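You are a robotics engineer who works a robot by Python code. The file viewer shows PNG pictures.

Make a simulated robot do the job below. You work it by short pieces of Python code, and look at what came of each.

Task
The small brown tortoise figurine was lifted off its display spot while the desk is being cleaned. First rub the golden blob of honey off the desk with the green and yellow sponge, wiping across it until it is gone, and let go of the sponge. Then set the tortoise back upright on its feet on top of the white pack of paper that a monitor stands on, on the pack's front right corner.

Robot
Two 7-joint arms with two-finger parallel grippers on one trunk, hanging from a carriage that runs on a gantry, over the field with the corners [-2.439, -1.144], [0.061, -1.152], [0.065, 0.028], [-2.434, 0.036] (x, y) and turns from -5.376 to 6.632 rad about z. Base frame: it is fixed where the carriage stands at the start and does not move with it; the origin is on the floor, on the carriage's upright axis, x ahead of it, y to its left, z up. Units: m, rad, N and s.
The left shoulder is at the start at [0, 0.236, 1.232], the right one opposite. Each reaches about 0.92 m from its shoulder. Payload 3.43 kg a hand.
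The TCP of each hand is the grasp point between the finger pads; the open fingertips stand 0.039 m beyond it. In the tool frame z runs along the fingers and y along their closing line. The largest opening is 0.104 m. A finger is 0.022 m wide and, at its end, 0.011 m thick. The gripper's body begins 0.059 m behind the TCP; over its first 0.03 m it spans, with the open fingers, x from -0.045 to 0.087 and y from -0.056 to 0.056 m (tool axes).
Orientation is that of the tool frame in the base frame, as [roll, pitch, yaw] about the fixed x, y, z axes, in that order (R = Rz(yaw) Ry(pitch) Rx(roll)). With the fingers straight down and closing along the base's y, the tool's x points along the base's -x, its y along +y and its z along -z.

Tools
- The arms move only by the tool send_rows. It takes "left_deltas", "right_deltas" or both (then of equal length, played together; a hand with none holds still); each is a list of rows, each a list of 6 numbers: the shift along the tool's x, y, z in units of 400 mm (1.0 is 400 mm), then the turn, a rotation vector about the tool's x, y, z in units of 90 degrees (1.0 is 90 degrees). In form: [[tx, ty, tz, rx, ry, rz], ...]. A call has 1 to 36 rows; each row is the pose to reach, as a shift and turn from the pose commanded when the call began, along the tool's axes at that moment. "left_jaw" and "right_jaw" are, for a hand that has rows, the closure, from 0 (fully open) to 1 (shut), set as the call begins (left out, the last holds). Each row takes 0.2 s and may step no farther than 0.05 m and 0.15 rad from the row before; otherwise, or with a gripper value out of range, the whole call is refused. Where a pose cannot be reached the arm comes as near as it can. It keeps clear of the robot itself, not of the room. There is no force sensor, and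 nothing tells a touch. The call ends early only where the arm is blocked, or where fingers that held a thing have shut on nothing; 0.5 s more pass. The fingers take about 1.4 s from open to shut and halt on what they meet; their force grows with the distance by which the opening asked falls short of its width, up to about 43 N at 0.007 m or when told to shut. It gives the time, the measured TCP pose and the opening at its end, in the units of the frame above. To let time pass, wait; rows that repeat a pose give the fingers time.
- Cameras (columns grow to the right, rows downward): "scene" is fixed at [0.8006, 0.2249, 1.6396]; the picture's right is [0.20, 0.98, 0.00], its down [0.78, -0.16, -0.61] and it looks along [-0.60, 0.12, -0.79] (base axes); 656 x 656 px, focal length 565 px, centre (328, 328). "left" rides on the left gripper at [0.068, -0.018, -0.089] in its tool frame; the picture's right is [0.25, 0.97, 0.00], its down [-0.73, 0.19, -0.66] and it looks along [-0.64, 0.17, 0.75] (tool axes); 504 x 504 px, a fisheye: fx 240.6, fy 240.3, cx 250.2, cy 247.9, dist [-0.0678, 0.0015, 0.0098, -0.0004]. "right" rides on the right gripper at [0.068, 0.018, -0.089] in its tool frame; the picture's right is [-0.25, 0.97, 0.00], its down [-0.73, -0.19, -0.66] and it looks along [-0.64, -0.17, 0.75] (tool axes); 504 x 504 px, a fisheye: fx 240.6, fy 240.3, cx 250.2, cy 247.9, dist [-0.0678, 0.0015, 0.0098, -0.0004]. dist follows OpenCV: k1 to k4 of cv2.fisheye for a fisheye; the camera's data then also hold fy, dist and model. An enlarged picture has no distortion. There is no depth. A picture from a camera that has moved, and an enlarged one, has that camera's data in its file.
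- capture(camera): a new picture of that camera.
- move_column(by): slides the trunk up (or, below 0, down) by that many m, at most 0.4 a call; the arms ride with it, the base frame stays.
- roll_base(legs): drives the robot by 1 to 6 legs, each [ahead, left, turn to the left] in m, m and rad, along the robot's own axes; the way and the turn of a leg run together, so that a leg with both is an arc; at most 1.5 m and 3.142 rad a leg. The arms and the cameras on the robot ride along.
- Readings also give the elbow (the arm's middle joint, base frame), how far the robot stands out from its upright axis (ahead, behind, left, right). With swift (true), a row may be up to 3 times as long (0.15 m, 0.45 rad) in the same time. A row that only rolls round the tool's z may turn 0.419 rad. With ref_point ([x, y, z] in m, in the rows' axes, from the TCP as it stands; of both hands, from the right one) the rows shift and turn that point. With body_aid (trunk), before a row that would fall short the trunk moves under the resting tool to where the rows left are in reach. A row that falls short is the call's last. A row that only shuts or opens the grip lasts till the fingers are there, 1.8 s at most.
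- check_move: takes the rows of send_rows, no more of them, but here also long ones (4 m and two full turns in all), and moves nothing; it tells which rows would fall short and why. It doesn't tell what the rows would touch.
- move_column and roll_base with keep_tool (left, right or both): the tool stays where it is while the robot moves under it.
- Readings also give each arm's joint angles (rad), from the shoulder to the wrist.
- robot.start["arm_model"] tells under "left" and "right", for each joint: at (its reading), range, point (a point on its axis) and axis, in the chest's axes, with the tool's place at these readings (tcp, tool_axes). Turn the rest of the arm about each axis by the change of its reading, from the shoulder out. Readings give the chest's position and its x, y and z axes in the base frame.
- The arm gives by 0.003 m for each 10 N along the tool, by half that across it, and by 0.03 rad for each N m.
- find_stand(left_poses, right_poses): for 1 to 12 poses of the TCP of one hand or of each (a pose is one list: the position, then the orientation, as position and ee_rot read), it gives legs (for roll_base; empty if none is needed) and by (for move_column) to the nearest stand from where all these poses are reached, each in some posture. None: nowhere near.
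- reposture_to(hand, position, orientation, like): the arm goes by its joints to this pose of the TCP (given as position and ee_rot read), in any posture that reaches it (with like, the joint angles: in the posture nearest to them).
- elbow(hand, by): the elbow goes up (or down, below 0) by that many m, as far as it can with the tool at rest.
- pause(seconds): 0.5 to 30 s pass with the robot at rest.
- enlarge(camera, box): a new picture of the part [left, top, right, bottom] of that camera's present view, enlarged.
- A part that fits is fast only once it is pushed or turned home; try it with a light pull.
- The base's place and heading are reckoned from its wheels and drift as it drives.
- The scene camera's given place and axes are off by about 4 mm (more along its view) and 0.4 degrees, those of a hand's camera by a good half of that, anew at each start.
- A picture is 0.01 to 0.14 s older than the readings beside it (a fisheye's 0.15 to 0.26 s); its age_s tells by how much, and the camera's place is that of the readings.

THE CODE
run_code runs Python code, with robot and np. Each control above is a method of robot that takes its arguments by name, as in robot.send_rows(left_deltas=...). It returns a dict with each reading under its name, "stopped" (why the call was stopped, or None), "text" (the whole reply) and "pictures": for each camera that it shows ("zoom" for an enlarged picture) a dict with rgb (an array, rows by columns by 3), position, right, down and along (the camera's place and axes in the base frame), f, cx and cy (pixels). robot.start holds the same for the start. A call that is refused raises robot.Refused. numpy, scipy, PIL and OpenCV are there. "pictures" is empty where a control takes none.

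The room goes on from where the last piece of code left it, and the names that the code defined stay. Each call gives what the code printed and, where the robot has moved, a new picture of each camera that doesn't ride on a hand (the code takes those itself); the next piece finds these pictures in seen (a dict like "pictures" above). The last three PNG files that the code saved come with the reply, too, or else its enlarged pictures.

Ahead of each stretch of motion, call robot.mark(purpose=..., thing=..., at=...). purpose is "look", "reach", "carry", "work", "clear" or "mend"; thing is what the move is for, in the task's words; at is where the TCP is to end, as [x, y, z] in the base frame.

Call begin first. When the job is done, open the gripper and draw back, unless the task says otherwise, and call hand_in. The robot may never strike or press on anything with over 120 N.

Request:
begin()

```text
The code runs in /workdir/runs/start0.
clock: 0.0
left_position: [0.3787, 0.4385, 0.9438]
left_ee_rot: [3.141, -0.001, 3.141]
left_gripper_width: 0.1042
left_joint angles: [0.489, -0.45, 1.347, 1.162, 1.847, 2.861, 1.358]
left_elbow: [0.0685, 0.2718, 1.0129]
right_position: [0.4009, 0.0499, 1.0213]
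right_ee_rot: [-3.141, 0.0, -3.141]
right_gripper_width: 0.1042
right_joint angles: [-0.618, -0.148, 1.607, 0.6, 1.847, 2.861, 2.466]
right_elbow: [0.1178, -0.1541, 1.0924]
trunk travel left (down, up): [-0.245, 0.395]
robot x, y, heading: [-0.0006, 0.0027, -0.004]
stands out: [0.463, 0.151, 0.504, 0.335]
chest position: [-0.0007, 0.0003, 1.2314]
chest axes: [[1.0, 0.0, 0.0], [0.0, 1.0, 0.0], [0.0, 0.0, 1.0]]
at 0 s; pictures: scene
```

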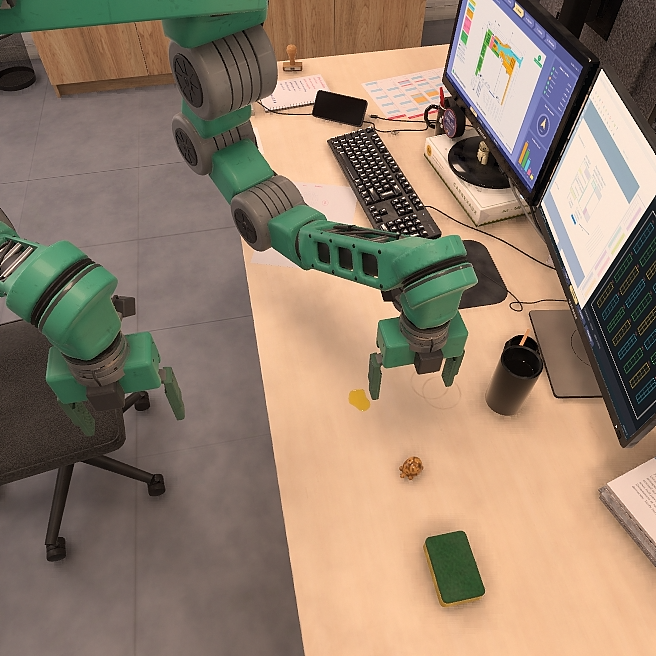

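```python
print(robot.start.keys())
for k,v in robot.start.items():
    if k not in('pictures','text'): print(k,v)
print(robot.start['text'])
from PIL import Image
def save(p,name): Image.fromarray(p['rgb']).save(name)
S=robot.start['pictures']['scene']
print({k:v for k,v in S.items() if k!='rgb'})
z1=robot.enlarge(camera='scene',box=[400,90,560,250])['pictures']['zoom'];save(z1,'a.png')
z2=robot.enlarge(camera='scene',box=[330,370,450,490])['pictures']['zoom'];save(z2,'b.png')
z3=robot.enlarge(camera='scene',box=[400,510,510,620])['pictures']['zoom'];save(z3,'c.png')
print({k:v for k,v in z1.items() if k!='rgb'}, z1['rgb'].shape)
```

```text
dict_keys(['stopped', 'text', 'clock', 'left_position', 'left_ee_rot', 'left_gripper_width', 'left_joint angles', 'left_elbow', 'right_position', 'right_ee_rot', 'right_gripper_width', 'right_joint angles', 'right_elbow', 'trunk travel left (down, up)', 'robot x, y, heading', 'stands out', 'chest position', 'chest axes', 'pictures', 'arm_model'])
stopped None
clock 0.0
left_position [0.3787, 0.4385, 0.9438]
left_ee_rot [3.141, -0.001, 3.141]
left_gripper_width 0.1042
left_joint angles [0.489, -0.45, 1.347, 1.162, 1.847, 2.861, 1.358]
left_elbow [0.0685, 0.2718, 1.0129]
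right_position [0.4009, 0.0499, 1.0213]
right_ee_rot [-3.141, 0.0, -3.141]
right_gripper_width 0.1042
right_joint angles [-0.618, -0.148, 1.607, 0.6, 1.847, 2.861, 2.466]
right_elbow [0.1178, -0.1541, 1.0924]
trunk travel left (down, up) [-0.245, 0.395]
robot x, y, heading [-0.0006, 0.0027, -0.004]
stands out [0.463, 0.151, 0.504, 0.335]
chest position [-0.0007, 0.0003, 1.2314]
chest axes [[1.0, 0.0, 0.0], [0.0, 1.0, 0.0], [0.0, 0.0, 1.0]]
arm_model {'left': {'at': [0.48869, -0.4496, 1.34774, 1.16204, 1.84691, 2.8599, 1.35822], 'range': [[-1.8675, 1.8675], [-1.15192, 2.16421], [-0.45379, 1.65806], [0.03491, 2.56563], [-2.86234, 2.86234], [-2.86234, 2.86234], [-3.00197, 3.00197]], 'point': [[0.0, 0.2359, 0.1028], [0.0, 0.2359, 0.0], [-0.0621, 0.2029, -0.1456], [0.0703, 0.2733, -0.217], [0.1797, 0.3315, -0.1935], [0.3793, 0.4376, -0.0731], [0.3793, 0.4376, -0.1431]], 'axis': [[0.0, 0.0, 1.0], [0.4695, -0.883, 0.0], [0.4695, -0.883, 0.0], [0.4695, -0.883, 0.0], [-0.7793, -0.4143, -0.4701], [-0.8465, -0.1827, 0.5002], [0.0, 0.0, 1.0]], 'slides': [False, False, False, False, False, False, False], 'tcp': [0.3793, 0.4376, -0.2876], 'tool_axes': [[-1.0, 0.0, 0.0], [0.0, 1.0, 0.0], [0.0, 0.0, -1.0]]}, 'right': {'at': [-0.61837, -0.14818, 1.6078, 0.60074, 1.84691, 2.8599, 2.46528], 'range': [[-1.8675, 1.8675], [-1.15192, 2.16421], [-0.45379, 1.65806], [0.03491, 2.56563], [-2.86234, 2.86234], [-2.86234, 2.86234], [-3.00197, 3.00197]], 'point': [[0.0, -0.2359, 0.1028], [0.0, -0.2359, 0.0], [-0.0195, -0.2498, -0.1599], [0.1149, -0.1542, -0.1406], [0.2159, -0.0823, -0.117], [0.4001, 0.0487, 0.0034], [0.4001, 0.0487, -0.0666]], 'axis': [[0.0, 0.0, -1.0], [0.5797, -0.8148, 0.0], [0.5797, -0.8148, 0.0], [0.5797, -0.8148, 0.0], [0.7192, 0.5116, 0.4701], [0.542, 0.6753, -0.5002], [0.0, 0.0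, -1.0]], 'slides': [False, False, False, False, False, False, False], 'tcp': [0.4001, 0.0487, -0.2111], 'tool_axes': [[-1.0, 0.0, 0.0], [0.0, 1.0, 0.0], [0.0, 0.0, -1.0]]}}
clock: 0.0
left_position: [0.3787, 0.4385, 0.9438]
left_ee_rot: [3.141, -0.001, 3.141]
left_gripper_width: 0.1042
left_joint angles: [0.489, -0.45, 1.347, 1.162, 1.847, 2.861, 1.358]
left_elbow: [0.0685, 0.2718, 1.0129]
right_position: [0.4009, 0.0499, 1.0213]
right_ee_rot: [-3.141, 0.0, -3.141]
right_gripper_width: 0.1042
right_joint angles: [-0.618, -0.148, 1.607, 0.6, 1.847, 2.861, 2.466]
right_elbow: [0.1178, -0.1541, 1.0924]
trunk travel left (down, up): [-0.245, 0.395]
robot x, y, heading: [-0.0006, 0.0027, -0.004]
stands out: [0.463, 0.151, 0.504, 0.335]
chest position: [-0.0007, 0.0003, 1.2314]
chest axes: [[1.0, 0.0, 0.0], [0.0, 1.0, 0.0], [0.0, 0.0, 1.0]]
{'position': array([0.8006, 0.2249, 1.6396]), 'right': array([0.1997, 0.9799, 0.    ]), 'down': array([ 0.778 , -0.1586, -0.6079]), 'along': array([-0.5957,  0.1214, -0.794 ]), 'f': 564.8, 'cx': 328.0, 'cy': 328.0, 'age_s': 0.089}
{'position': array([0.8006, 0.2249, 1.6396]), 'right': array([0.1997, 0.9799, 0.    ]), 'down': array([ 0.778 , -0.1586, -0.6079]), 'along': array([-0.5957,  0.1214, -0.794 ]), 'f': 2315.9, 'cx': -295.2, 'cy': 975.8, 'age_s': 0.089} (656, 656, 3)
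at 0 s; pictures: a.png, b.png, c.png
```

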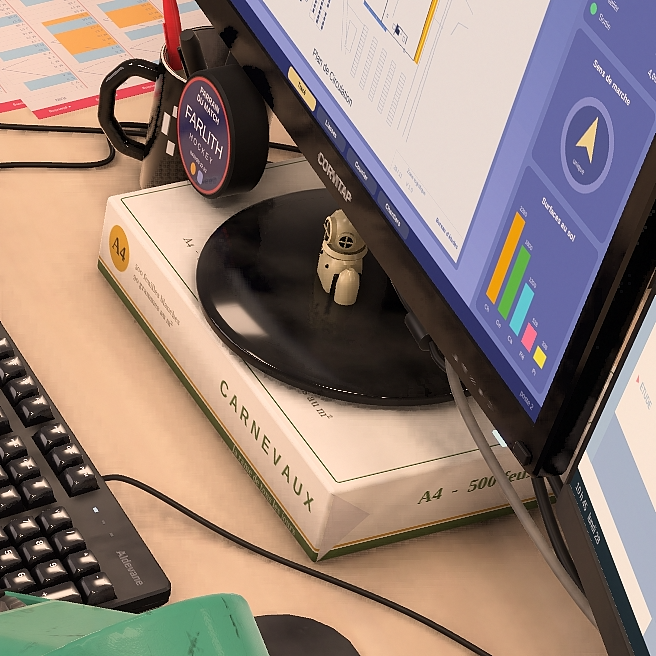

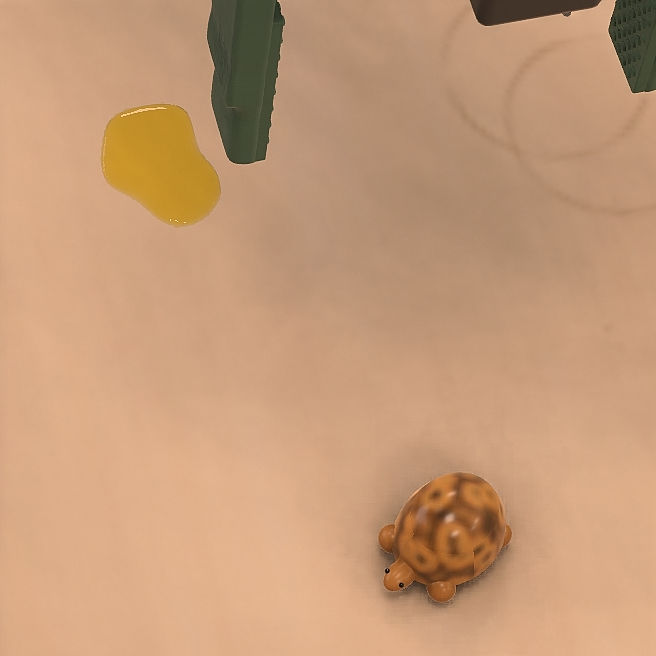

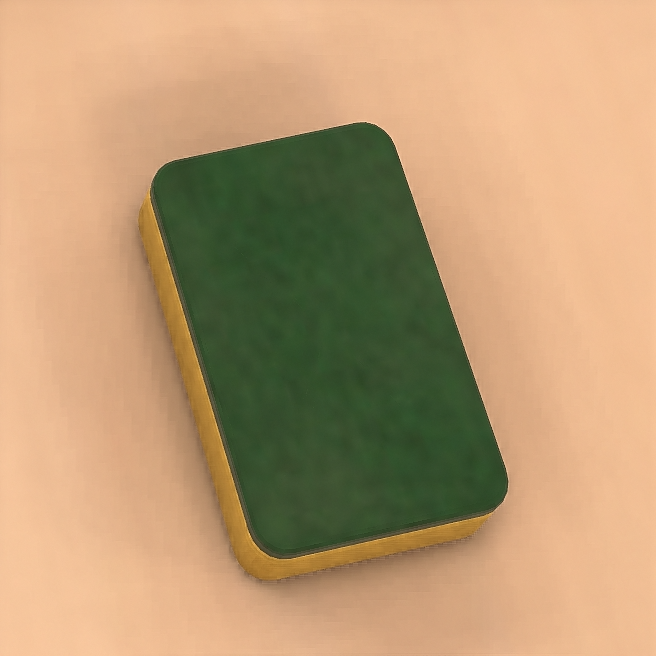

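```python
L0=robot.capture(camera='left')['pictures']['left'];R0=robot.capture(camera='right')['pictures']['right']
def info(p): return {k:v for k,v in p.items() if k!='rgb'}
print(info(L0));print(info(R0))
Image.fromarray(L0['rgb']).resize((1008,1008),Image.LANCZOS).save('a.png')
Image.fromarray(R0['rgb']).resize((1008,1008),Image.LANCZOS).save('b.png')
Image.fromarray(S['rgb']).resize((1312,1312),Image.LANCZOS).save('c.png')
```

```text
{'position': array([0.3118, 0.4191, 1.0326]), 'right': array([-2.519e-01,  9.678e-01, -3.000e-04]), 'down': array([0.7291, 0.1899, 0.6574]), 'along': array([ 0.6363,  0.1653, -0.7535]), 'f': 240.6, 'cx': 250.2, 'cy': 247.9, 'fy': 240.3, 'dist': array([-0.0678,  0.0015,  0.0098, -0.0004]), 'model': 'fisheye', 'age_s': 0.25}
{'position': array([0.3317, 0.0671, 1.1102]), 'right': array([0.2528, 0.9675, 0.0018]), 'down': array([ 0.7293, -0.1917,  0.6567]), 'along': array([ 0.6357, -0.1648, -0.7541]), 'f': 240.6, 'cx': 250.2, 'cy': 247.9, 'fy': 240.3, 'dist': array([-0.0678,  0.0015,  0.0098, -0.0004]), 'model': 'fisheye', 'age_s': 0.211}
at 0 s; pictures: a.png, b.png, c.png
```

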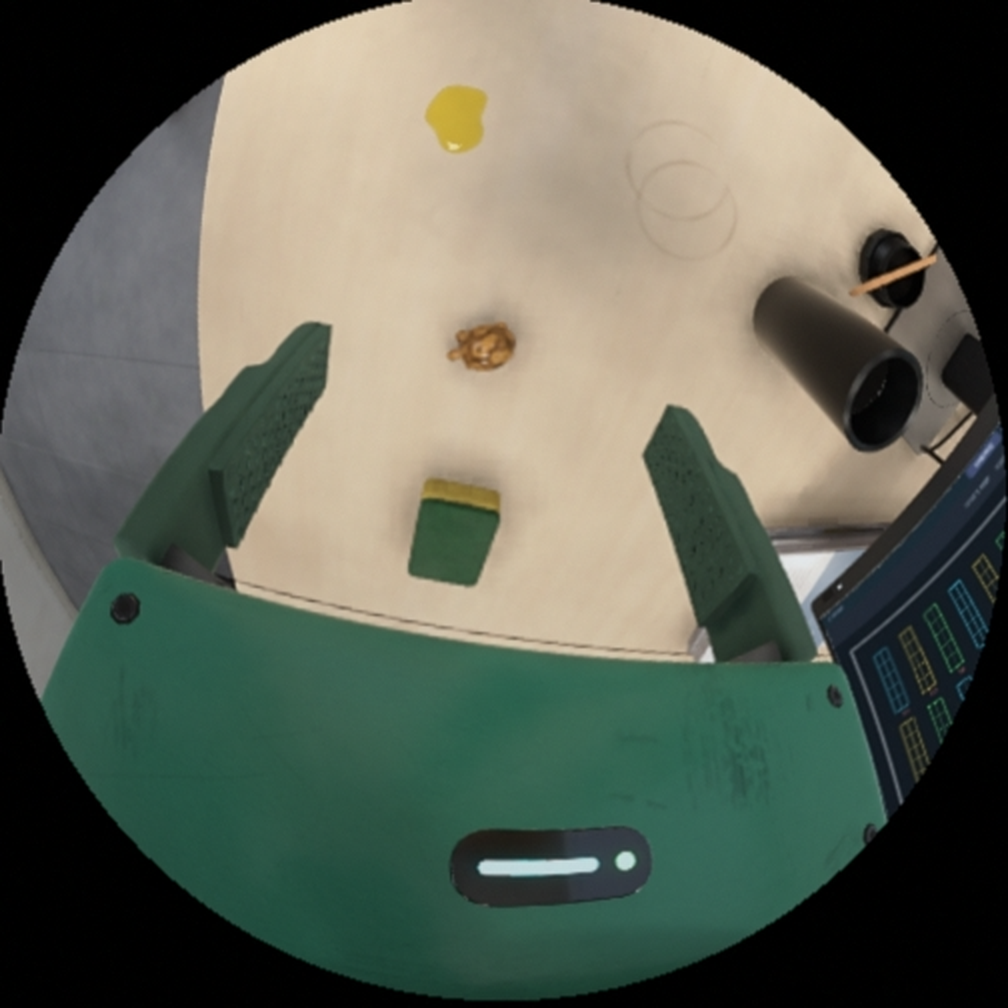

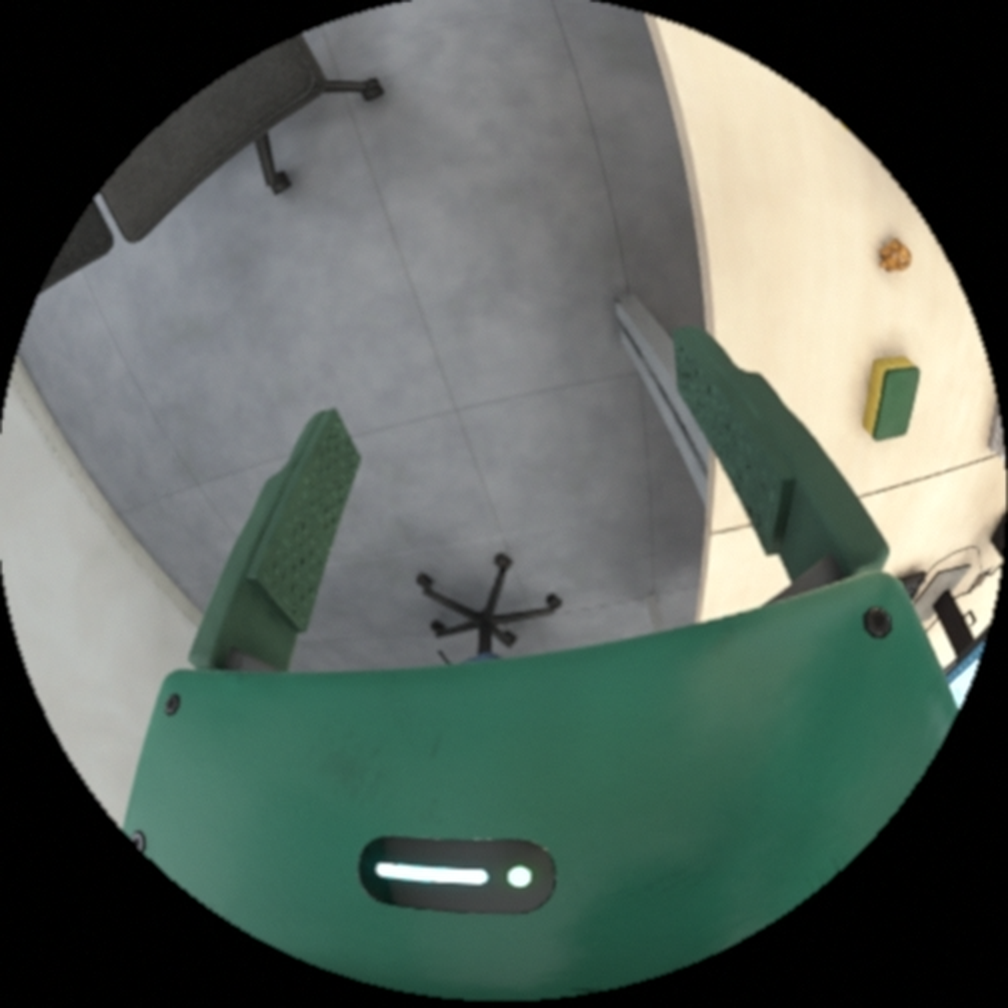

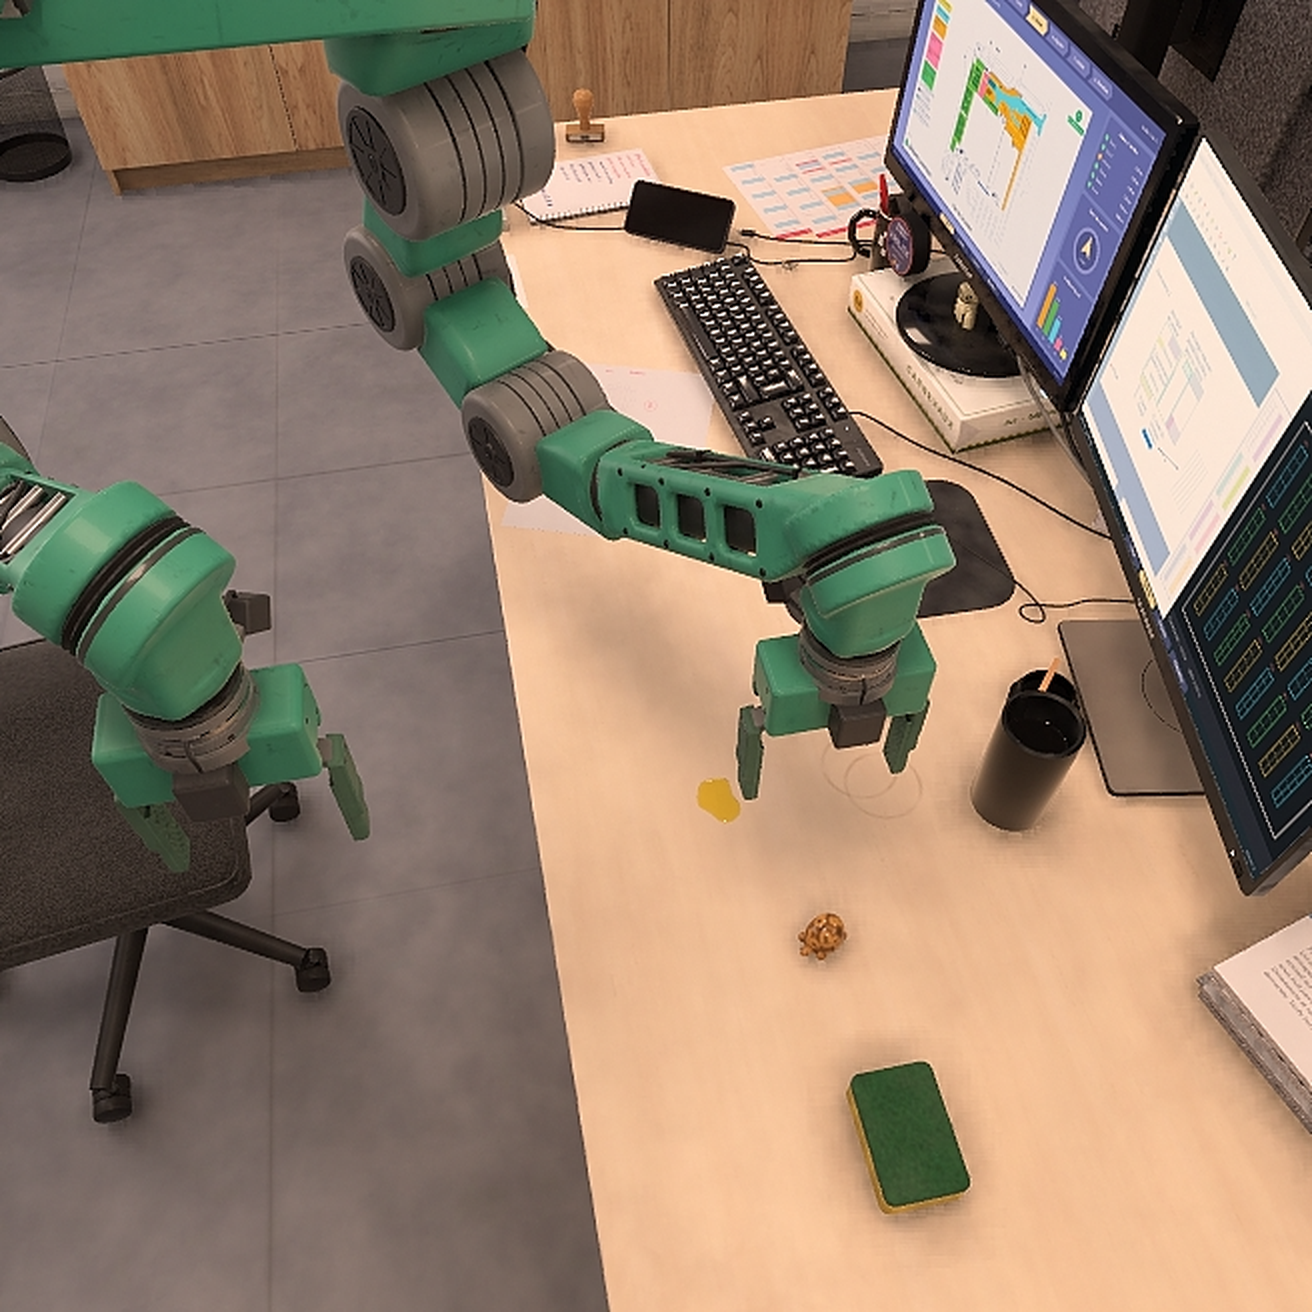

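```python
def zoom(cam,box,name=None):
    z=robot.enlarge(camera=cam,box=box)['pictures']['zoom']
    if name: save(z,name)
    return z
l1=zoom('left',[185,225,270,310],'a.png')
l2=zoom('left',[200,135,284,219],'b.png')
l3=zoom('left',[186,20,270,104],'c.png')
print(info(l1),l1['rgb'].shape)
```

```text
{'position': array([0.3118, 0.4191, 1.0326]), 'right': array([-2.519e-01,  9.678e-01, -3.000e-04]), 'down': array([0.7291, 0.1899, 0.6574]), 'along': array([ 0.6363,  0.1653, -0.7535]), 'f': 1351.2, 'cx': 388.9, 'cy': 133.0, 'age_s': 0.25} (504, 504, 3)
at 0 s; pictures: a.png, b.png, c.png
```

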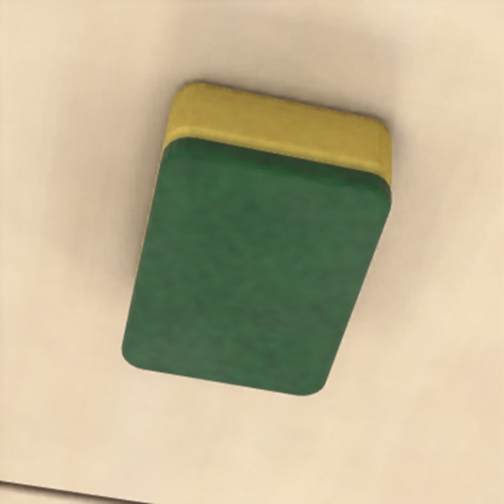

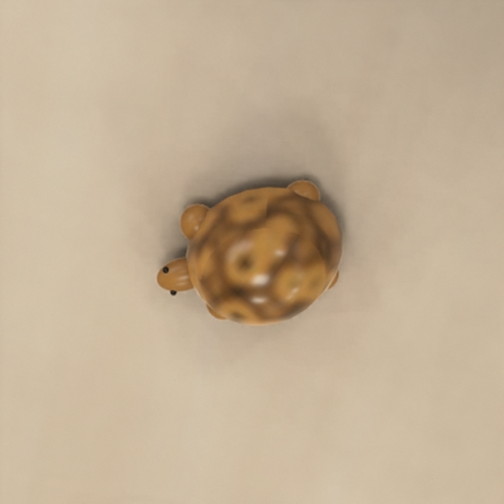

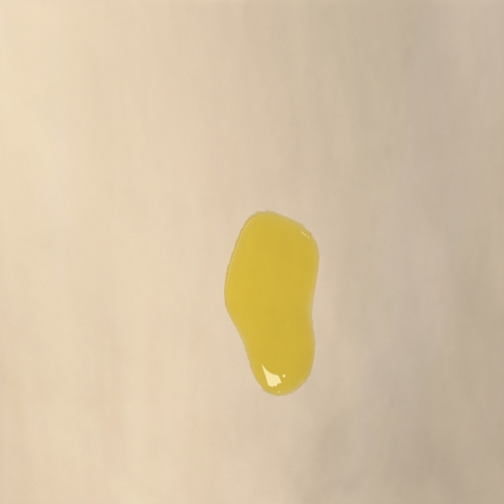

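```python
import cv2
from scipy.spatial.transform import Rotation as Rot
np.set_printoptions(precision=4,suppress=True)
def ray(p,u,v):
    if p.get('model')=='fisheye':
        K=np.array([[p['f'],0,p['cx']],[0,p['fy'],p['cy']],[0,0,1.]])
        x,y=cv2.fisheye.undistortPoints(np.array([[[u,v]]],float),K,np.array(p['dist'],float))[0,0]
    else: x,y=(u-p['cx'])/p['f'],(v-p['cy'])/p['f']
    d=np.array(p['along'])+x*np.array(p['right'])+y*np.array(p['down'])
    return np.array(p['position'],float),d/np.linalg.norm(d)
def tri(*obs):
    A=np.zeros((3,3));b=np.zeros(3);rs=[ray(*o) for o in obs]
    for o,d in rs:
        M=np.eye(3)-np.outer(d,d);A+=M;b+=M@o
    X=np.linalg.solve(A,b)
    return X,[round(float(np.linalg.norm(np.cross(X-o,d))),4) for o,d in rs]
def onz(p,u,v,z):
    o,d=ray(p,u,v);return o+d*(z-o[2])/d[2]
def proj(p,X):
    d=np.array(X)-p['position'];c=np.array([d@p['right'],d@p['down'],d@p['along']])
    if p.get('model')=='fisheye':
        r=np.hypot(c[0],c[1]);t=np.arctan2(r,c[2]);k=p['dist'];td=t*(1+k[0]*t**2+k[1]*t**4+k[2]*t**6+k[3]*t**8)
        return np.array([p['cx']+p['f']*td*c[0]/r,p['cy']+p['fy']*td*c[1]/r])
    return np.array([p['cx']+p['f']*c[0]/c[2],p['cy']+p['f']*c[1]/c[2]])
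print('eyes',tri((z2,387,571),(l2,166,270)),tri((z2,401.5,585),(l2,173,293)))
print('foot',tri((z2,388,538),(l2,195,220)))
def mask_col(p,kind):
    hsv=cv2.cvtColor(p['rgb'],cv2.COLOR_RGB2HSV).astype(int)
    if kind=='honey': m=(hsv[...,0]>18)&(hsv[...,0]<35)&(hsv[...,1]>150)
    if kind=='green': m=(hsv[...,0]>38)&(hsv[...,0]<90)&(hsv[...,1]>40)
    n,lab,st,c=cv2.connectedComponentsWithStats(m.astype(np.uint8))
    i=1+np.argmax(st[1:,4]);m=(lab==i).astype(np.uint8)
    return max(cv2.findContours(m,cv2.RETR_EXTERNAL,cv2.CHAIN_APPROX_NONE)[0],key=len)[:,0,:]
for z in (0.72,0.73,0.74,0.75,0.76):
    for p in (z2,l3):
        c=mask_col(p,'honey');P=np.array([onz(p,u,v,z)[:2] for u,v in c])
        print(z,P.min(0),P.max(0))
r1=zoom('right',[405,160,485,240],'a.png')
r2=zoom('right',[410,90,490,170],'b.png')
for z in (0.76,0.77,0.78,0.79):
    for p in (z3,l1,r1):
        c=mask_col(p,'green');P=np.array([onz(p,u,v,z)[:2] for u,v in c])
        print(z,cv2.minAreaRect((P*1000).astype(np.float32)))
```

```text
eyes (array([0.4494, 0.4206, 0.7325]), [0.0012, 0.0012]) (array([0.4548, 0.4236, 0.733 ]), [0.0012, 0.0012])
foot (array([0.437 , 0.4252, 0.7273]), [0.001, 0.001])
0.72 [0.2648 0.3695] [0.3126 0.4068]
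0.72 [0.2622 0.3653] [0.3107 0.4027]
0.73 [0.2706 0.3679] [0.3179 0.4048]
0.73 [0.2638 0.367 ] [0.3108 0.4032]
0.74 [0.2764 0.3663] [0.3232 0.4028]
0.74 [0.2654 0.3687] [0.3108 0.4037]
0.75 [0.2823 0.3647] [0.3285 0.4009]
0.75 [0.267  0.3704] [0.3108 0.4043]
0.76 [0.2881 0.3632] [0.3338 0.3989]
0.76 [0.2686 0.3722] [0.3109 0.4048]
0.76 ((612.9219360351562, 454.6917724609375), (64.39105224609375, 94.11832427978516), 89.7629623413086)
0.76 ((607.2560424804688, 453.4516296386719), (64.9947509765625, 100.3741226196289), 89.51217651367188)
0.76 ((803.7845458984375, 400.0987243652344), (378.9058837890625, 121.1152114868164), 41.236412048339844)
0.77 ((615.0556030273438, 452.07928466796875), (63.65900421142578, 93.04832458496094), 89.76296997070312)
0.77 ((596.4175415039062, 452.19146728515625), (62.61052322387695, 96.69202423095703), 89.51215362548828)
0.77 ((790.30419921875, 390.58990478515625), (368.0862121582031, 117.65678405761719), 41.23641586303711)
0.78 ((617.1892700195312, 449.46685791015625), (62.92694091796875, 91.97832489013672), 89.76300048828125)
0.78 ((585.5791015625, 450.9313049316406), (60.22624969482422, 93.00989532470703), 89.51216125488281)
0.78 ((776.8237915039062, 381.0811462402344), (357.2664794921875, 114.19832611083984), 41.236419677734375)
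0.79 ((619.322998046875, 446.8543701171875), (62.194889068603516, 90.90827941894531), 89.76300811767578)
0.79 ((574.7406616210938, 449.67120361328125), (57.842002868652344, 89.32782745361328), 89.51217651367188)
0.79 ((763.34326171875, 371.57232666015625), (346.44683837890625, 110.73985290527344), 41.236419677734375)
at 0 s; pictures: a.png, b.png
```

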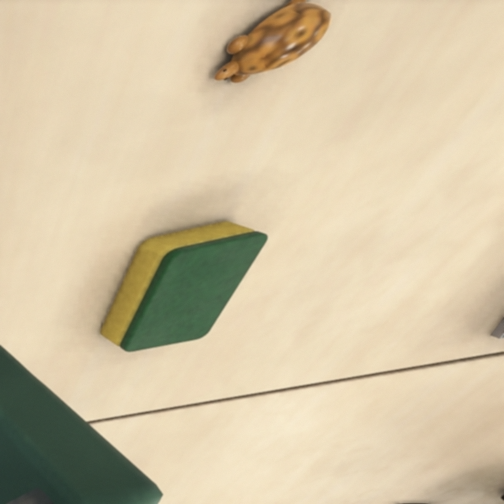

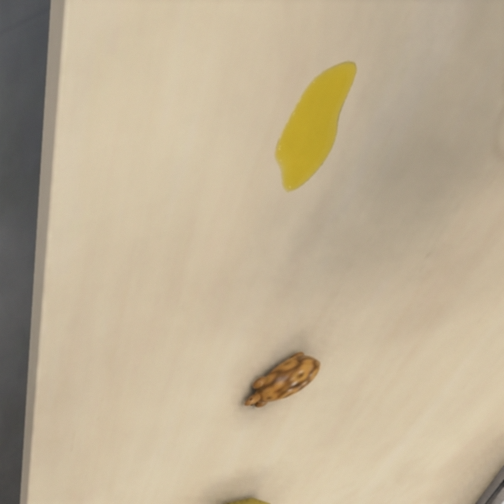

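```python
def cent(p,c,z):
    P=np.array([onz(p,u,v,z)[:2] for u,v in c]);M=cv2.moments((P*1000).astype(np.float32));return np.array([M['m10'],M['m01']])/M['m00'],M['m00']
for z in (0.715,0.72,0.725,0.73):
    print(z,[cent(p,mask_col(p,'honey'),z) for p in (z2,l3,r2)])
r1m=dict(r1);r1m['rgb']=r1['rgb'].copy();r1m['rgb'][360:,:]=255;r1m['rgb'][:,:90]=255
for z in (0.745,0.75,0.755,0.76):
    for p in (z3,l1,r1m):
        c=mask_col(p,'green');P=np.array([onz(p,u,v,z)[:2] for u,v in c])
        print(z,P.min(0),P.max(0))
print('bottom edges')
for z in (0.715,0.72,0.725,0.73):
    print(z,onz(l1,290,96,z),onz(z3,380,558,z),onz(z3,184,390,z),onz(r1,120,285,z),onz(r1,185,228,z))
print('pack')
for z in (0.72,0.725):
    print(onz(z1,318,562,z),onz(z1,97,266,z),onz(z1,520,512,z))
for z in (0.77,0.775,0.78):
    print(z,onz(z1,330,487,z),onz(z1,108,197,z),onz(z1,500,448,z))
zoom('scene',[450,160,550,260],'a.png');zoom('scene',[420,0,656,236],'b.png');zoom('scene',[440,230,656,446],'c.png')
```

```text
0.715 [(array([284.7736, 389.8521]), 1311.2242063661106), (array([284.8878, 384.2904]), 1345.5896609546617), (array([283.2938, 405.6699]), 1301.4951119204052)]
0.72 [(array([287.5631, 388.9601]), 1297.0810227310285), (array([285.3115, 384.8384]), 1303.5557288280688), (array([283.9062, 401.3864]), 1268.7705787220038)]
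0.725 [(array([290.3525, 388.0681]), 1283.0146069601178), (array([285.7352, 385.3864]), 1262.1888037845492), (array([284.5186, 397.1028]), 1236.4632119941525)]
0.73 [(array([293.142 , 387.1761]), 1269.0246809823439), (array([286.1589, 385.9344]), 1221.4889253117144), (array([285.1311, 392.8193]), 1204.5722228526138)]
0.745 [0.5618 0.4257] [0.6577 0.4914]
0.745 [0.5703 0.4209] [0.6767 0.4898]
0.745 [0.5692 0.4401] [0.6707 0.513 ]
0.75 [0.5631 0.4246] [0.6585 0.4899]
0.75 [0.5658 0.4209] [0.6703 0.4886]
0.75 [0.5659 0.435 ] [0.666  0.5069]
0.755 [0.5645 0.4235] [0.6593 0.4884]
0.755 [0.5614 0.4208] [0.664  0.4874]
0.755 [0.5627 0.4299] [0.6614 0.5008]
0.76 [0.5658 0.4224] [0.6601 0.4869]
0.76 [0.5569 0.4208] [0.6576 0.4861]
0.76 [0.5594 0.4248] [0.6567 0.4947]
bottom edges
0.715 [0.5731 0.4558 0.715 ] [0.658  0.4618 0.715 ] [0.61   0.4258 0.715 ] [0.6143 0.4441 0.715 ] [0.5702 0.4767 0.715 ]
0.72 [0.569  0.4553 0.72  ] [0.6588 0.4606 0.72  ] [0.611  0.4247 0.72  ] [0.6107 0.4394 0.72  ] [0.5672 0.4715 0.72  ]
0.725 [0.5649 0.4547 0.725 ] [0.6596 0.4593 0.725 ] [0.6121 0.4236 0.725 ] [0.6071 0.4346 0.725 ] [0.5642 0.4663 0.725 ]
0.73 [0.5608 0.4541 0.73  ] [0.6604 0.458  0.73  ] [0.6131 0.4225 0.73  ] [0.6036 0.4298 0.73  ] [0.5611 0.4611 0.73  ]
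pack
[-0.1142  0.7739  0.72  ] [-0.4105  0.7333  0.72  ] [-0.1313  0.9062  0.72  ]
[-0.1093  0.7709  0.725 ] [-0.4039  0.7305  0.725 ] [-0.1262  0.9025  0.725 ]
0.77 [-0.1216  0.7728  0.77  ] [-0.4126  0.7343  0.77  ] [-0.134   0.8803  0.77  ]
0.775 [-0.1163  0.7696  0.775 ] [-0.4057  0.7313  0.775 ] [-0.1286  0.8765  0.775 ]
0.78 [-0.111   0.7665  0.78  ] [-0.3987  0.7284  0.78  ] [-0.1232  0.8728  0.78  ]
at 0 s; pictures: a.png, b.png, c.png
```

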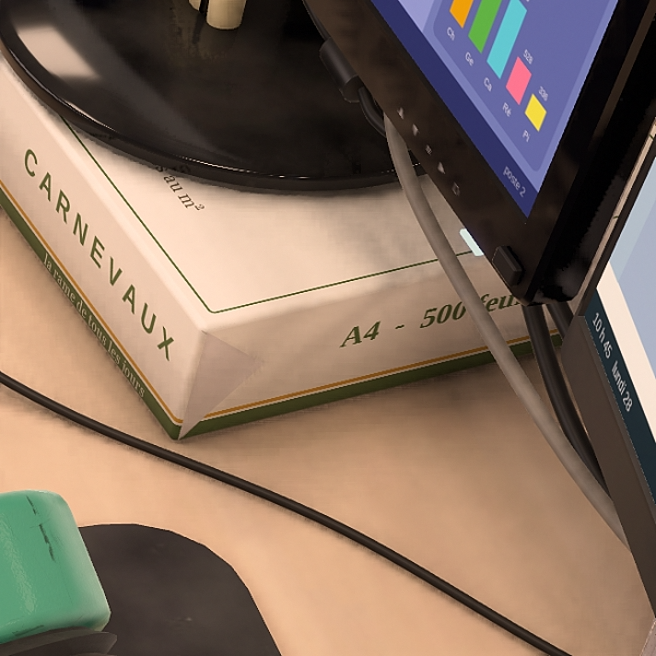

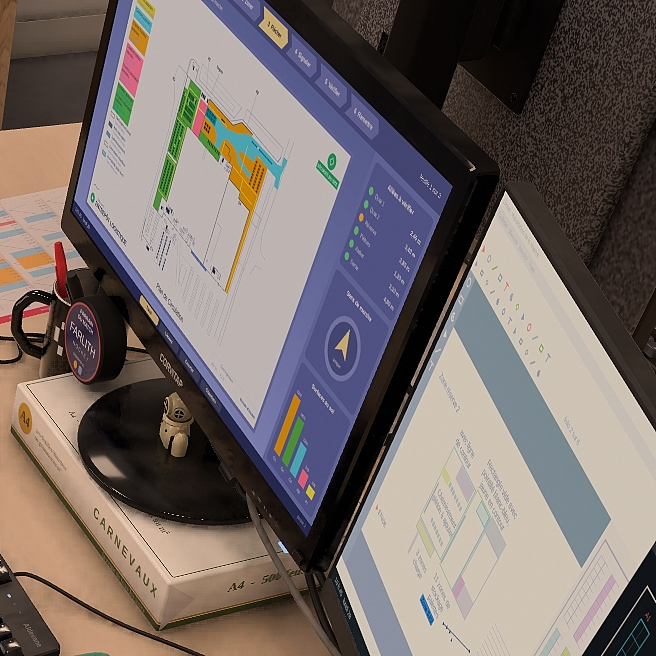

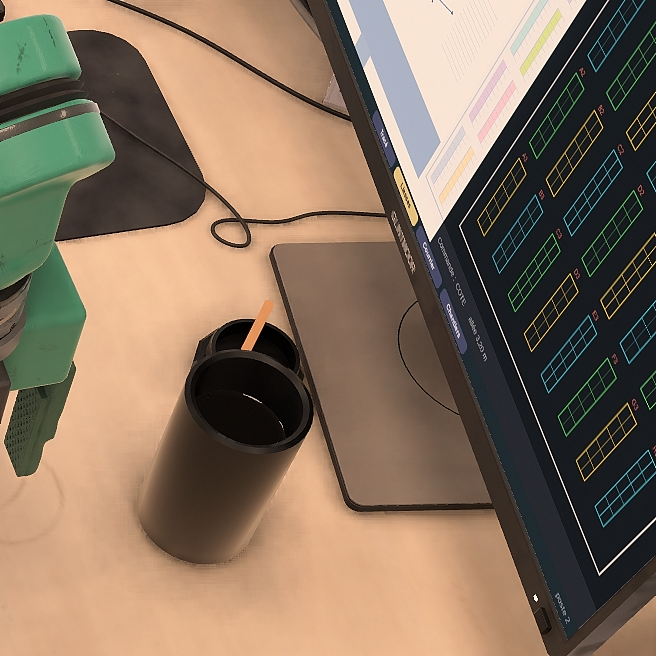

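```python
m1=zoom('scene',[420,0,656,236]);m2=zoom('scene',[440,230,656,446]);m3=zoom('scene',[450,160,550,260])
X,e=tri((S,1247/2,893/2),(L0,812/2,603/2));print('mon2 BR',X,e)
print('mon2 BL',onz(m3,561,345,X[2]))
# disc
pts=[(197,262),(205,310),(240,362),(300,393),(380,408),(440,404),(215,228),(260,203),(310,190)]
P=np.array([onz(z1,u,v,0.786)[:2] for u,v in pts])
A=np.c_[2*P,np.ones(len(P))];s=np.linalg.lstsq(A,(P**2).sum(1),rcond=None)[0];print('disc',s[:2],np.sqrt(s[2]+s[0]**2+s[1]**2),np.linalg.norm(P-s[:2],axis=1))
for z in (0.84,0.86,0.88,0.9,0.92):
    a=onz(m1,62,224,z);b=onz(m1,308,570,z);d=(b-a)/np.linalg.norm(b-a)
    o,r=ray(m1,478,176);t=((b-o)@d)/(r@d);T=o+t*r
    print(z,a,b,np.linalg.norm(b-a),'mid',(a+b)/2,'off',((a+b)[:2]/2-s[:2])@d[:2],'ang',np.degrees(np.arctan2(d[1],d[0])),'TR',T)
print('tumbler top',tri((S,1043/2,725/2),(L0,884/2,398/2)),'stick',tri((S,1057/2,660/2),(L0,853/2,293/2)))
print('desk edge',onz(S,305,656,0.725),onz(S,245,260,0.725))
print('paper',onz(S,250,263,0.725),onz(S,297,269,0.725),'pad',onz(S,462,308,0.725))
zoom('left',[360,100,504,330],'a.png')
```

```text
mon2 BR [0.518  0.7424 0.8474] [0.001, 0.001]
mon2 BL [-0.0052  0.8326  0.8474]
disc [-0.2643  0.8499] 0.10672505433592394 [0.1054 0.1031 0.1091 0.109  0.1069 0.1046 0.1077 0.1066 0.1078]
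0.84 [-0.557   0.8145  0.84  ] [-0.0372  0.8384  0.84  ] 0.5203896347383683 mid [-0.2971  0.8265  0.84  ] off -0.033821355462513275 ang 2.6350196627133995 TR [-0.0381  0.8572  1.147 ]
0.86 [-0.5231  0.7998  0.86  ] [-0.0162  0.8231  0.86  ] 0.5073733857454127 mid [-0.2697  0.8114  0.86  ] off -0.007085298461640095 ang 2.6350196627133986 TR [-0.0171  0.8414  1.1594]
0.88 [-0.4891  0.785   0.88  ] [0.0047 0.8077 0.88  ] 0.49435713675245685 mid [-0.2422  0.7964  0.88  ] off 0.01965075853923297 ang 2.6350196627133995 TR [0.0039 0.8256 1.1717]
0.9 [-0.4552  0.7703  0.9   ] [0.0257 0.7924 0.9   ] 0.481340887759501 mid [-0.2148  0.7813  0.9   ] off 0.04638681554010603 ang 2.6350196627134004 TR [0.0249 0.8098 1.184 ]
0.92 [-0.4212  0.7555  0.92  ] [0.0466 0.777  0.92  ] 0.46832463876654556 mid [-0.1873  0.7663  0.92  ] off 0.07312287254097903 ang 2.6350196627133995 TR [0.0458 0.7939 1.1963]
tumbler top (array([0.3407, 0.6539, 0.8464]), [0.0022, 0.0022]) stick (array([0.2802, 0.6808, 0.8012]), [0.0363, 0.0363])
desk edge [0.6794 0.2164 0.725 ] [-0.1113  0.2205  0.725 ]
paper [-0.0998  0.2304  0.725 ] [-0.0607  0.3303  0.725 ] pad [0.1188 0.6505 0.725 ]
at 0 s; pictures: a.png
```

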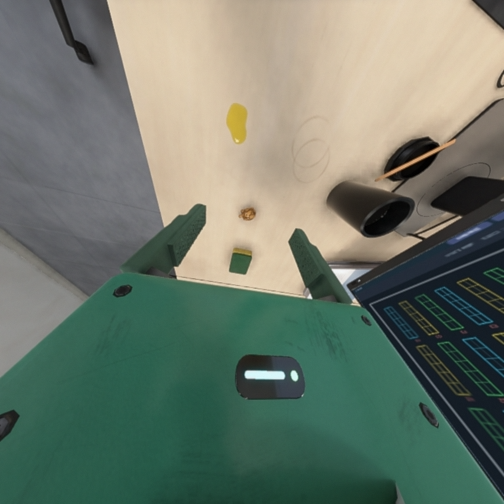

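```python
from scipy.spatial.transform import Slerp
def Rtool(az,tilt):
    az,tilt=np.radians(az),np.radians(tilt)
    f=np.array([np.cos(az),np.sin(az),0]);z=f*np.sin(tilt)+np.array([0,0,-np.cos(tilt)]);y=np.array([-np.sin(az),np.cos(az),0])
    return np.c_[np.cross(y,z),y,z]
def eul(R): return Rot.from_matrix(R).as_euler('xyz')
cmd=[np.array([0.3787,0.4383,0.9438]),Rtool(0,0)]
def torows(poses,base=None):
    p0,R0_=base or cmd
    return [list(map(float,np.r_[R0_.T@(np.array(p)-p0)/0.4,Rot.from_matrix(R0_.T@R).as_rotvec()/(np.pi/2)])) for p,R in poses]
def chk(poses):
    r=robot.check_move(left_deltas=torows(poses));print(r['text']);return r
D=Rtool(0,0)
key=[([0.612,0.455,0.83],D),([0.612,0.455,0.772],D),([0.612,0.455,0.83],D),([0.34,0.387,0.83],D),([0.34,0.387,0.77],D),([0.22,0.387,0.77],D)]
chk(key)
tk=[([0.45,0.428,0.76],Rtool(120,35)),([-0.136,0.783,0.81],Rtool(110,35))]
print(robot.find_stand(left_poses=[list(map(float,np.r_[p,eul(R)])) for p,R in key]))
print(robot.find_stand(left_poses=[list(map(float,np.r_[p,eul(R)])) for p,R in tk]))
print(robot.find_stand(left_poses=[list(map(float,np.r_[p,eul(R)])) for p,R in key+tk]))
chk([([0.45,0.4,0.85],Rtool(120,35)),tk[0],([0.45,0.4,0.87],Rtool(120,35)),([0.1,0.55,0.87],Rtool(115,35)),([-0.1,0.7,0.85],Rtool(110,35)),tk[1]])
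```

```text
every row is in reach
{'stopped': None, 'text': 'legs: [[0.0654, 0.0011, 0.0], [0.0, 0.0, -0.262]]\nby: -0.1', 'legs': [[0.0654, 0.0011, 0.0], [0.0, 0.0, -0.262]], 'by': -0.1, 'pictures': {}}
{'stopped': None, 'text': 'legs: []\nby: -0.1', 'legs': [], 'by': -0.1, 'pictures': {}}
{'stopped': None, 'text': 'legs: [[-0.0012, 0.0247, 0.0]]\nby: -0.1', 'legs': [[-0.0012, 0.0247, 0.0]], 'by': -0.1, 'pictures': {}}
left hand would fall short: row 1, 2, 3, 4, 5, 6 (row 1: joint 7 at its end (1 is at the shoulder); short by 0.036 m and 0.611 rad; another posture of the arm reaches the last pose; with body_aid the robot looks for a place from which the rows are in reach)
at 0 s; pictures: scene
```

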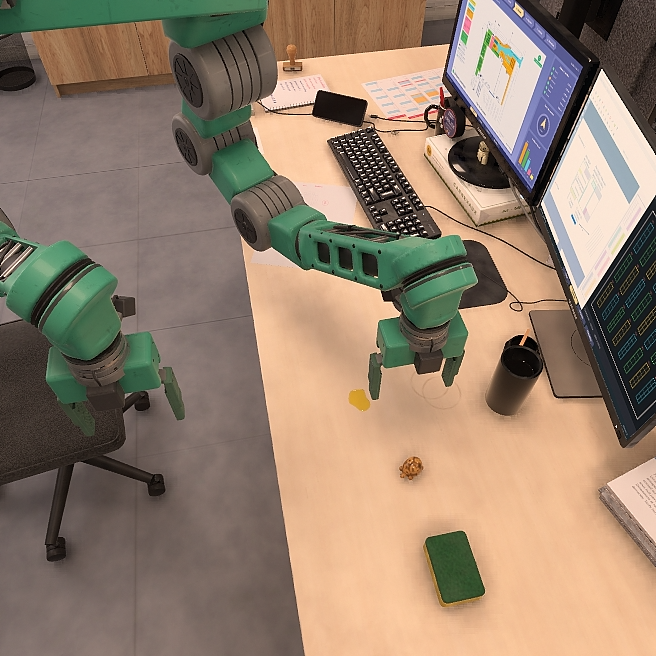

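```python
from scipy.optimize import least_squares
AM=robot.start['arm_model']
def fk(q,hand='left',chest=np.array([-0.0007,0.0003,1.2314]),Rc=np.eye(3)):
    m=AM[hand];R=np.eye(3);t=np.zeros(3);pts=[]
    for i in range(7):
        p=np.array(m['point'][i]);a=np.array(m['axis'][i]);a=a/np.linalg.norm(a)
        pts.append(chest+Rc@(R@p+t))
        Ri=Rot.from_rotvec(a*(q[i]-m['at'][i])).as_matrix()
        t=R@(p-Ri@p)+t;R=R@Ri
    return chest+Rc@(R@np.array(m['tcp'])+t),Rc@R@np.array(m['tool_axes']).T,np.array(pts)
def ik(p,R,q0,hand='left',**kw):
    rg=np.array(AM[hand]['range']);q0=np.clip(q0,rg[:,0]+1e-4,rg[:,1]-1e-4)
    def f(q):
        a,B,_=fk(q,hand,**kw);return np.r_[(a-p),0.3*Rot.from_matrix(R.T@B).as_rotvec(),0.002*(q-q0)]
    s=least_squares(f,q0,bounds=(rg[:,0],rg[:,1]));return s.x,np.linalg.norm(s.fun[:6])
q0=np.array(AM['left']['at']);q=q0
for p,R in key:
    q,e=ik(np.array(p),R,q);print(p,q,round(e,4),fk(q)[2][3])
# tortoise geometry
print('head',onz(l2,158,277,0.732),'shell front/back',onz(l2,187,268,0.735),onz(l2,342,240,0.735),'sides',onz(l2,252,188,0.735),onz(l2,275,321,0.738))
print('feet',onz(l2,195,220,0.728),onz(l2,304,194,0.728),onz(z2,388,538,0.728),onz(z2,441,590,0.728),onz(z2,500,535,0.728))
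for az in (80,90,100,110,120,-60,30):
  for tilt in (0,25,35,-35):
    q=q0
    for s in np.linspace(0.1,1,10):
        R=Rtool(az*s,tilt*s);q,e=ik(np.array([0.44,0.44,0.735+0.1*(1-s)])-0.028*R[:,2],R,q)
    print(az,tilt,q,round(e,4))
```

```text
[0.612, 0.455, 0.83] [0.343  0.7707 0.3115 0.5136 2.5079 1.9462 2.1649] 0.0001 [0.2565 0.3281 1.0726]
[0.612, 0.455, 0.772] [0.343  0.8924 0.1163 0.4241 2.6146 1.7213 2.2717] 0.0 [0.2656 0.3313 1.0755]
[0.612, 0.455, 0.83] [0.343  0.7726 0.3089 0.5139 2.508  1.9459 2.1651] 0.0 [0.2567 0.3281 1.0727]
[0.34, 0.387, 0.83] [ 0.4166 -0.5061  0.8171  1.6183  2.1567  2.5005  1.74  ] 0.0 [0.0056 0.239  0.9475]
[0.34, 0.387, 0.77] [ 0.4166 -0.4665  0.6735  1.5905  2.329   2.2567  1.9123] 0.0 [-0.0032  0.2351  0.9364]
[0.22, 0.387, 0.77] [ 0.5993 -0.8186  0.6396  1.9269  2.3798  2.1755  1.7805] 0.0 [-0.0915  0.1742  0.9551]
head [0.4516 0.4179 0.732 ] shell front/back [0.446  0.4245 0.735 ] [0.4293 0.4602 0.735 ] sides [0.4224 0.4358 0.735 ] [0.4529 0.449  0.738 ]
feet [0.4364 0.4242 0.728 ] [0.4232 0.4489 0.728 ] [0.4375 0.4261 0.728 ] [0.4571 0.4374 0.728 ] [0.4435 0.4606 0.728 ]
80 0 [ 0.46    0.3811 -0.2286  1.7143  2.1324  2.5393  3.002 ] 0.042
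80 25 [ 0.2894  0.2926 -0.2286  1.8966  1.7812  2.5259  3.002 ] 0.0995
80 35 [ 0.2041  0.2744 -0.2286  1.9271  1.6067  2.5487  3.002 ] 0.1248
80 -35 [0.6326 0.4247 0.2992 0.8028 2.5501 2.5632 2.9497] 0.0
90 0 [ 0.4596  0.3995 -0.2286  1.7289  1.9571  2.7422  3.002 ] 0.0621
90 25 [ 0.2405  0.3462 -0.2286  1.8383  1.4778  2.814   3.002 ] 0.1052
90 35 [ 0.143   0.3346 -0.2286  1.8326  1.2606  2.8623  3.002 ] 0.123
90 -35 [ 0.6703  0.5823 -0.224   1.2642  2.51    2.6887  3.002 ] 0.0158
100 0 [ 0.4772  0.4058 -0.2286  1.7369  1.8447  2.8623  3.002 ] 0.0778
100 25 [ 0.2709  0.3663 -0.2286  1.8097  1.4158  2.8623  3.002 ] 0.1095
100 35 [ 0.189   0.3562 -0.2286  1.8034  1.2457  2.8623  3.002 ] 0.124
100 -35 [ 0.7087  0.5231 -0.2286  1.3937  2.4128  2.8443  3.002 ] 0.0448
110 0 [ 0.5273  0.4015 -0.2286  1.7416  1.8451  2.8623  3.002 ] 0.1071
110 25 [ 0.3158  0.3792 -0.2286  1.7924  1.4028  2.8623  3.002 ] 0.1292
110 35 [ 0.234   0.375  -0.2287  1.7774  1.23    2.8623  3.002 ] 0.1393
110 -35 [ 0.7665  0.4914 -0.2287  1.4329  2.422   2.8623  3.002 ] 0.0777
120 0 [ 0.5782  0.3938 -0.2285  1.7499  1.846   2.8623  3.002 ] 0.1442
120 25 [ 0.3604  0.3894 -0.2287  1.7782  1.3893  2.8623  3.002 ] 0.1588
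120 35 [ 0.2783  0.391  -0.2286  1.7548  1.2136  2.8623  3.002 ] 0.165
120 -35 [ 0.8297  0.4574 -0.2285  1.4661  2.4477  2.8623  3.002 ] 0.117
-60 0 [ 0.4331 -0.1604  0.8615  0.9825  2.4383  2.0755  0.958 ] 0.0
-60 25 [ 0.6442 -0.0965  0.7147  1.037   2.8623  2.0979  0.7812] 0.0
-60 35 [ 0.7119  0.3711 -0.2287  1.5787  2.8623  2.3234  0.6368] 0.0181
-60 -35 [ 0.1619 -0.0153  0.8514  0.6867  1.8172  2.1551  1.1485] 0.0
30 0 [ 0.4331 -0.0838  0.6745  1.134   2.4018  2.1388  2.4923] 0.0
30 25 [ 0.409  -0.4157  0.6302  1.5121  2.6402  1.5386  2.8083] 0.0
30 35 [ 0.3969 -0.5153  0.584   1.606   2.7099  1.2578  2.9364] 0.0
30 -35 [0.4532 0.7522 0.2076 0.3943 2.1414 2.5751 2.1721] 0.0
at 0 s; pictures: none, as the robot has not moved
```

```python
from math import comb
last={}
def send(poses,jaw=None,**kw):
    global last
    a=dict(left_deltas=torows(poses),**kw)
    if jaw is not None: a['left_jaw']=float(jaw)
    r=robot.send_rows(**a);last=r
    cmd[0]=np.array(poses[-1][0],float);cmd[1]=poses[-1][1]
    print(r['text']);print('stopped',r['stopped'],'err',np.array(r['left_position'])-cmd[0])
    return r
def curve(ctrl,R1=None,start=None,step=0.04,astep=0.12,rspan=(0,1)):
    p0,Ra=start or cmd
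    R1=Ra if R1 is None else R1
    C=np.array([p0]+[np.array(c,float) for c in ctrl]);n=len(C)-1
    t=np.linspace(0,1,400);P=sum(comb(n,i)*(t**i*(1-t)**(n-i))[:,None]*C[i] for i in range(n+1))
    rv=Rot.from_matrix(Ra.T@R1).as_rotvec();u=np.clip((t-rspan[0])/(rspan[1]-rspan[0]),0,1)
    w=np.r_[0,np.cumsum(np.maximum(np.linalg.norm(np.diff(P,axis=0),axis=1)/step,np.diff(u)*np.linalg.norm(rv)/astep)+1e-9)]
    N=int(np.ceil(w[-1]+1.6));v=np.minimum(1,np.minimum(np.arange(1,N+1),np.arange(N,0,-1))*0.4);s=np.cumsum(v)/v.sum()*w[-1]
    return [(np.array([np.interp(x,w,P[:,k]) for k in range(3)]),Ra@Rot.from_rotvec(rv*np.interp(x,w,u)).as_matrix()) for x in s]
def cap(name=None,cam='left'):
    p=robot.capture(camera=cam)['pictures'][cam]
    if name: Image.fromarray(p['rgb']).resize((1008,1008),Image.LANCZOS).save(name)
    return p
robot.mark(purpose='reach',thing='green and yellow sponge',at=[0.613,0.455,0.772])
send(curve([[0.56,0.455,0.93],[0.613,0.455,0.89],[0.613,0.455,0.825]]))
L1=cap('a.png')
```

```text
clock: 2.2
left_position: [0.6142, 0.4533, 0.8247]
left_ee_rot: [-3.141, -0.004, 3.141]
left_gripper_width: 0.1042
left_joint angles: [0.34, 0.815, 0.206, 0.564, 2.513, 1.937, 2.173]
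left_elbow: [0.2589, 0.3318, 1.0697]
right_position: [0.4008, 0.0499, 1.0213]
right_ee_rot: [-3.141, 0.0, -3.141]
right_gripper_width: 0.1042
right_joint angles: [-0.618, -0.152, 1.595, 0.616, 1.854, 2.854, 2.471]
right_elbow: [0.1178, -0.1541, 1.0924]
left joints allow a turn about the tool's z of: [5.236, -0.873]
trunk travel left (down, up): [-0.245, 0.395]
robot x, y, heading: [-0.0006, 0.0027, -0.004]
stands out: [0.678, 0.099, 0.519, 0.335]
chest position: [0.0002, -0.0, 1.234]
chest axes: [[1.0, 0.0, 0.0], [0.0, 1.0, 0.0], [0.0, 0.0, 1.0]]
stopped None err [ 0.0012 -0.0017 -0.0003]
at 2 s; pictures: scene, a.png
```

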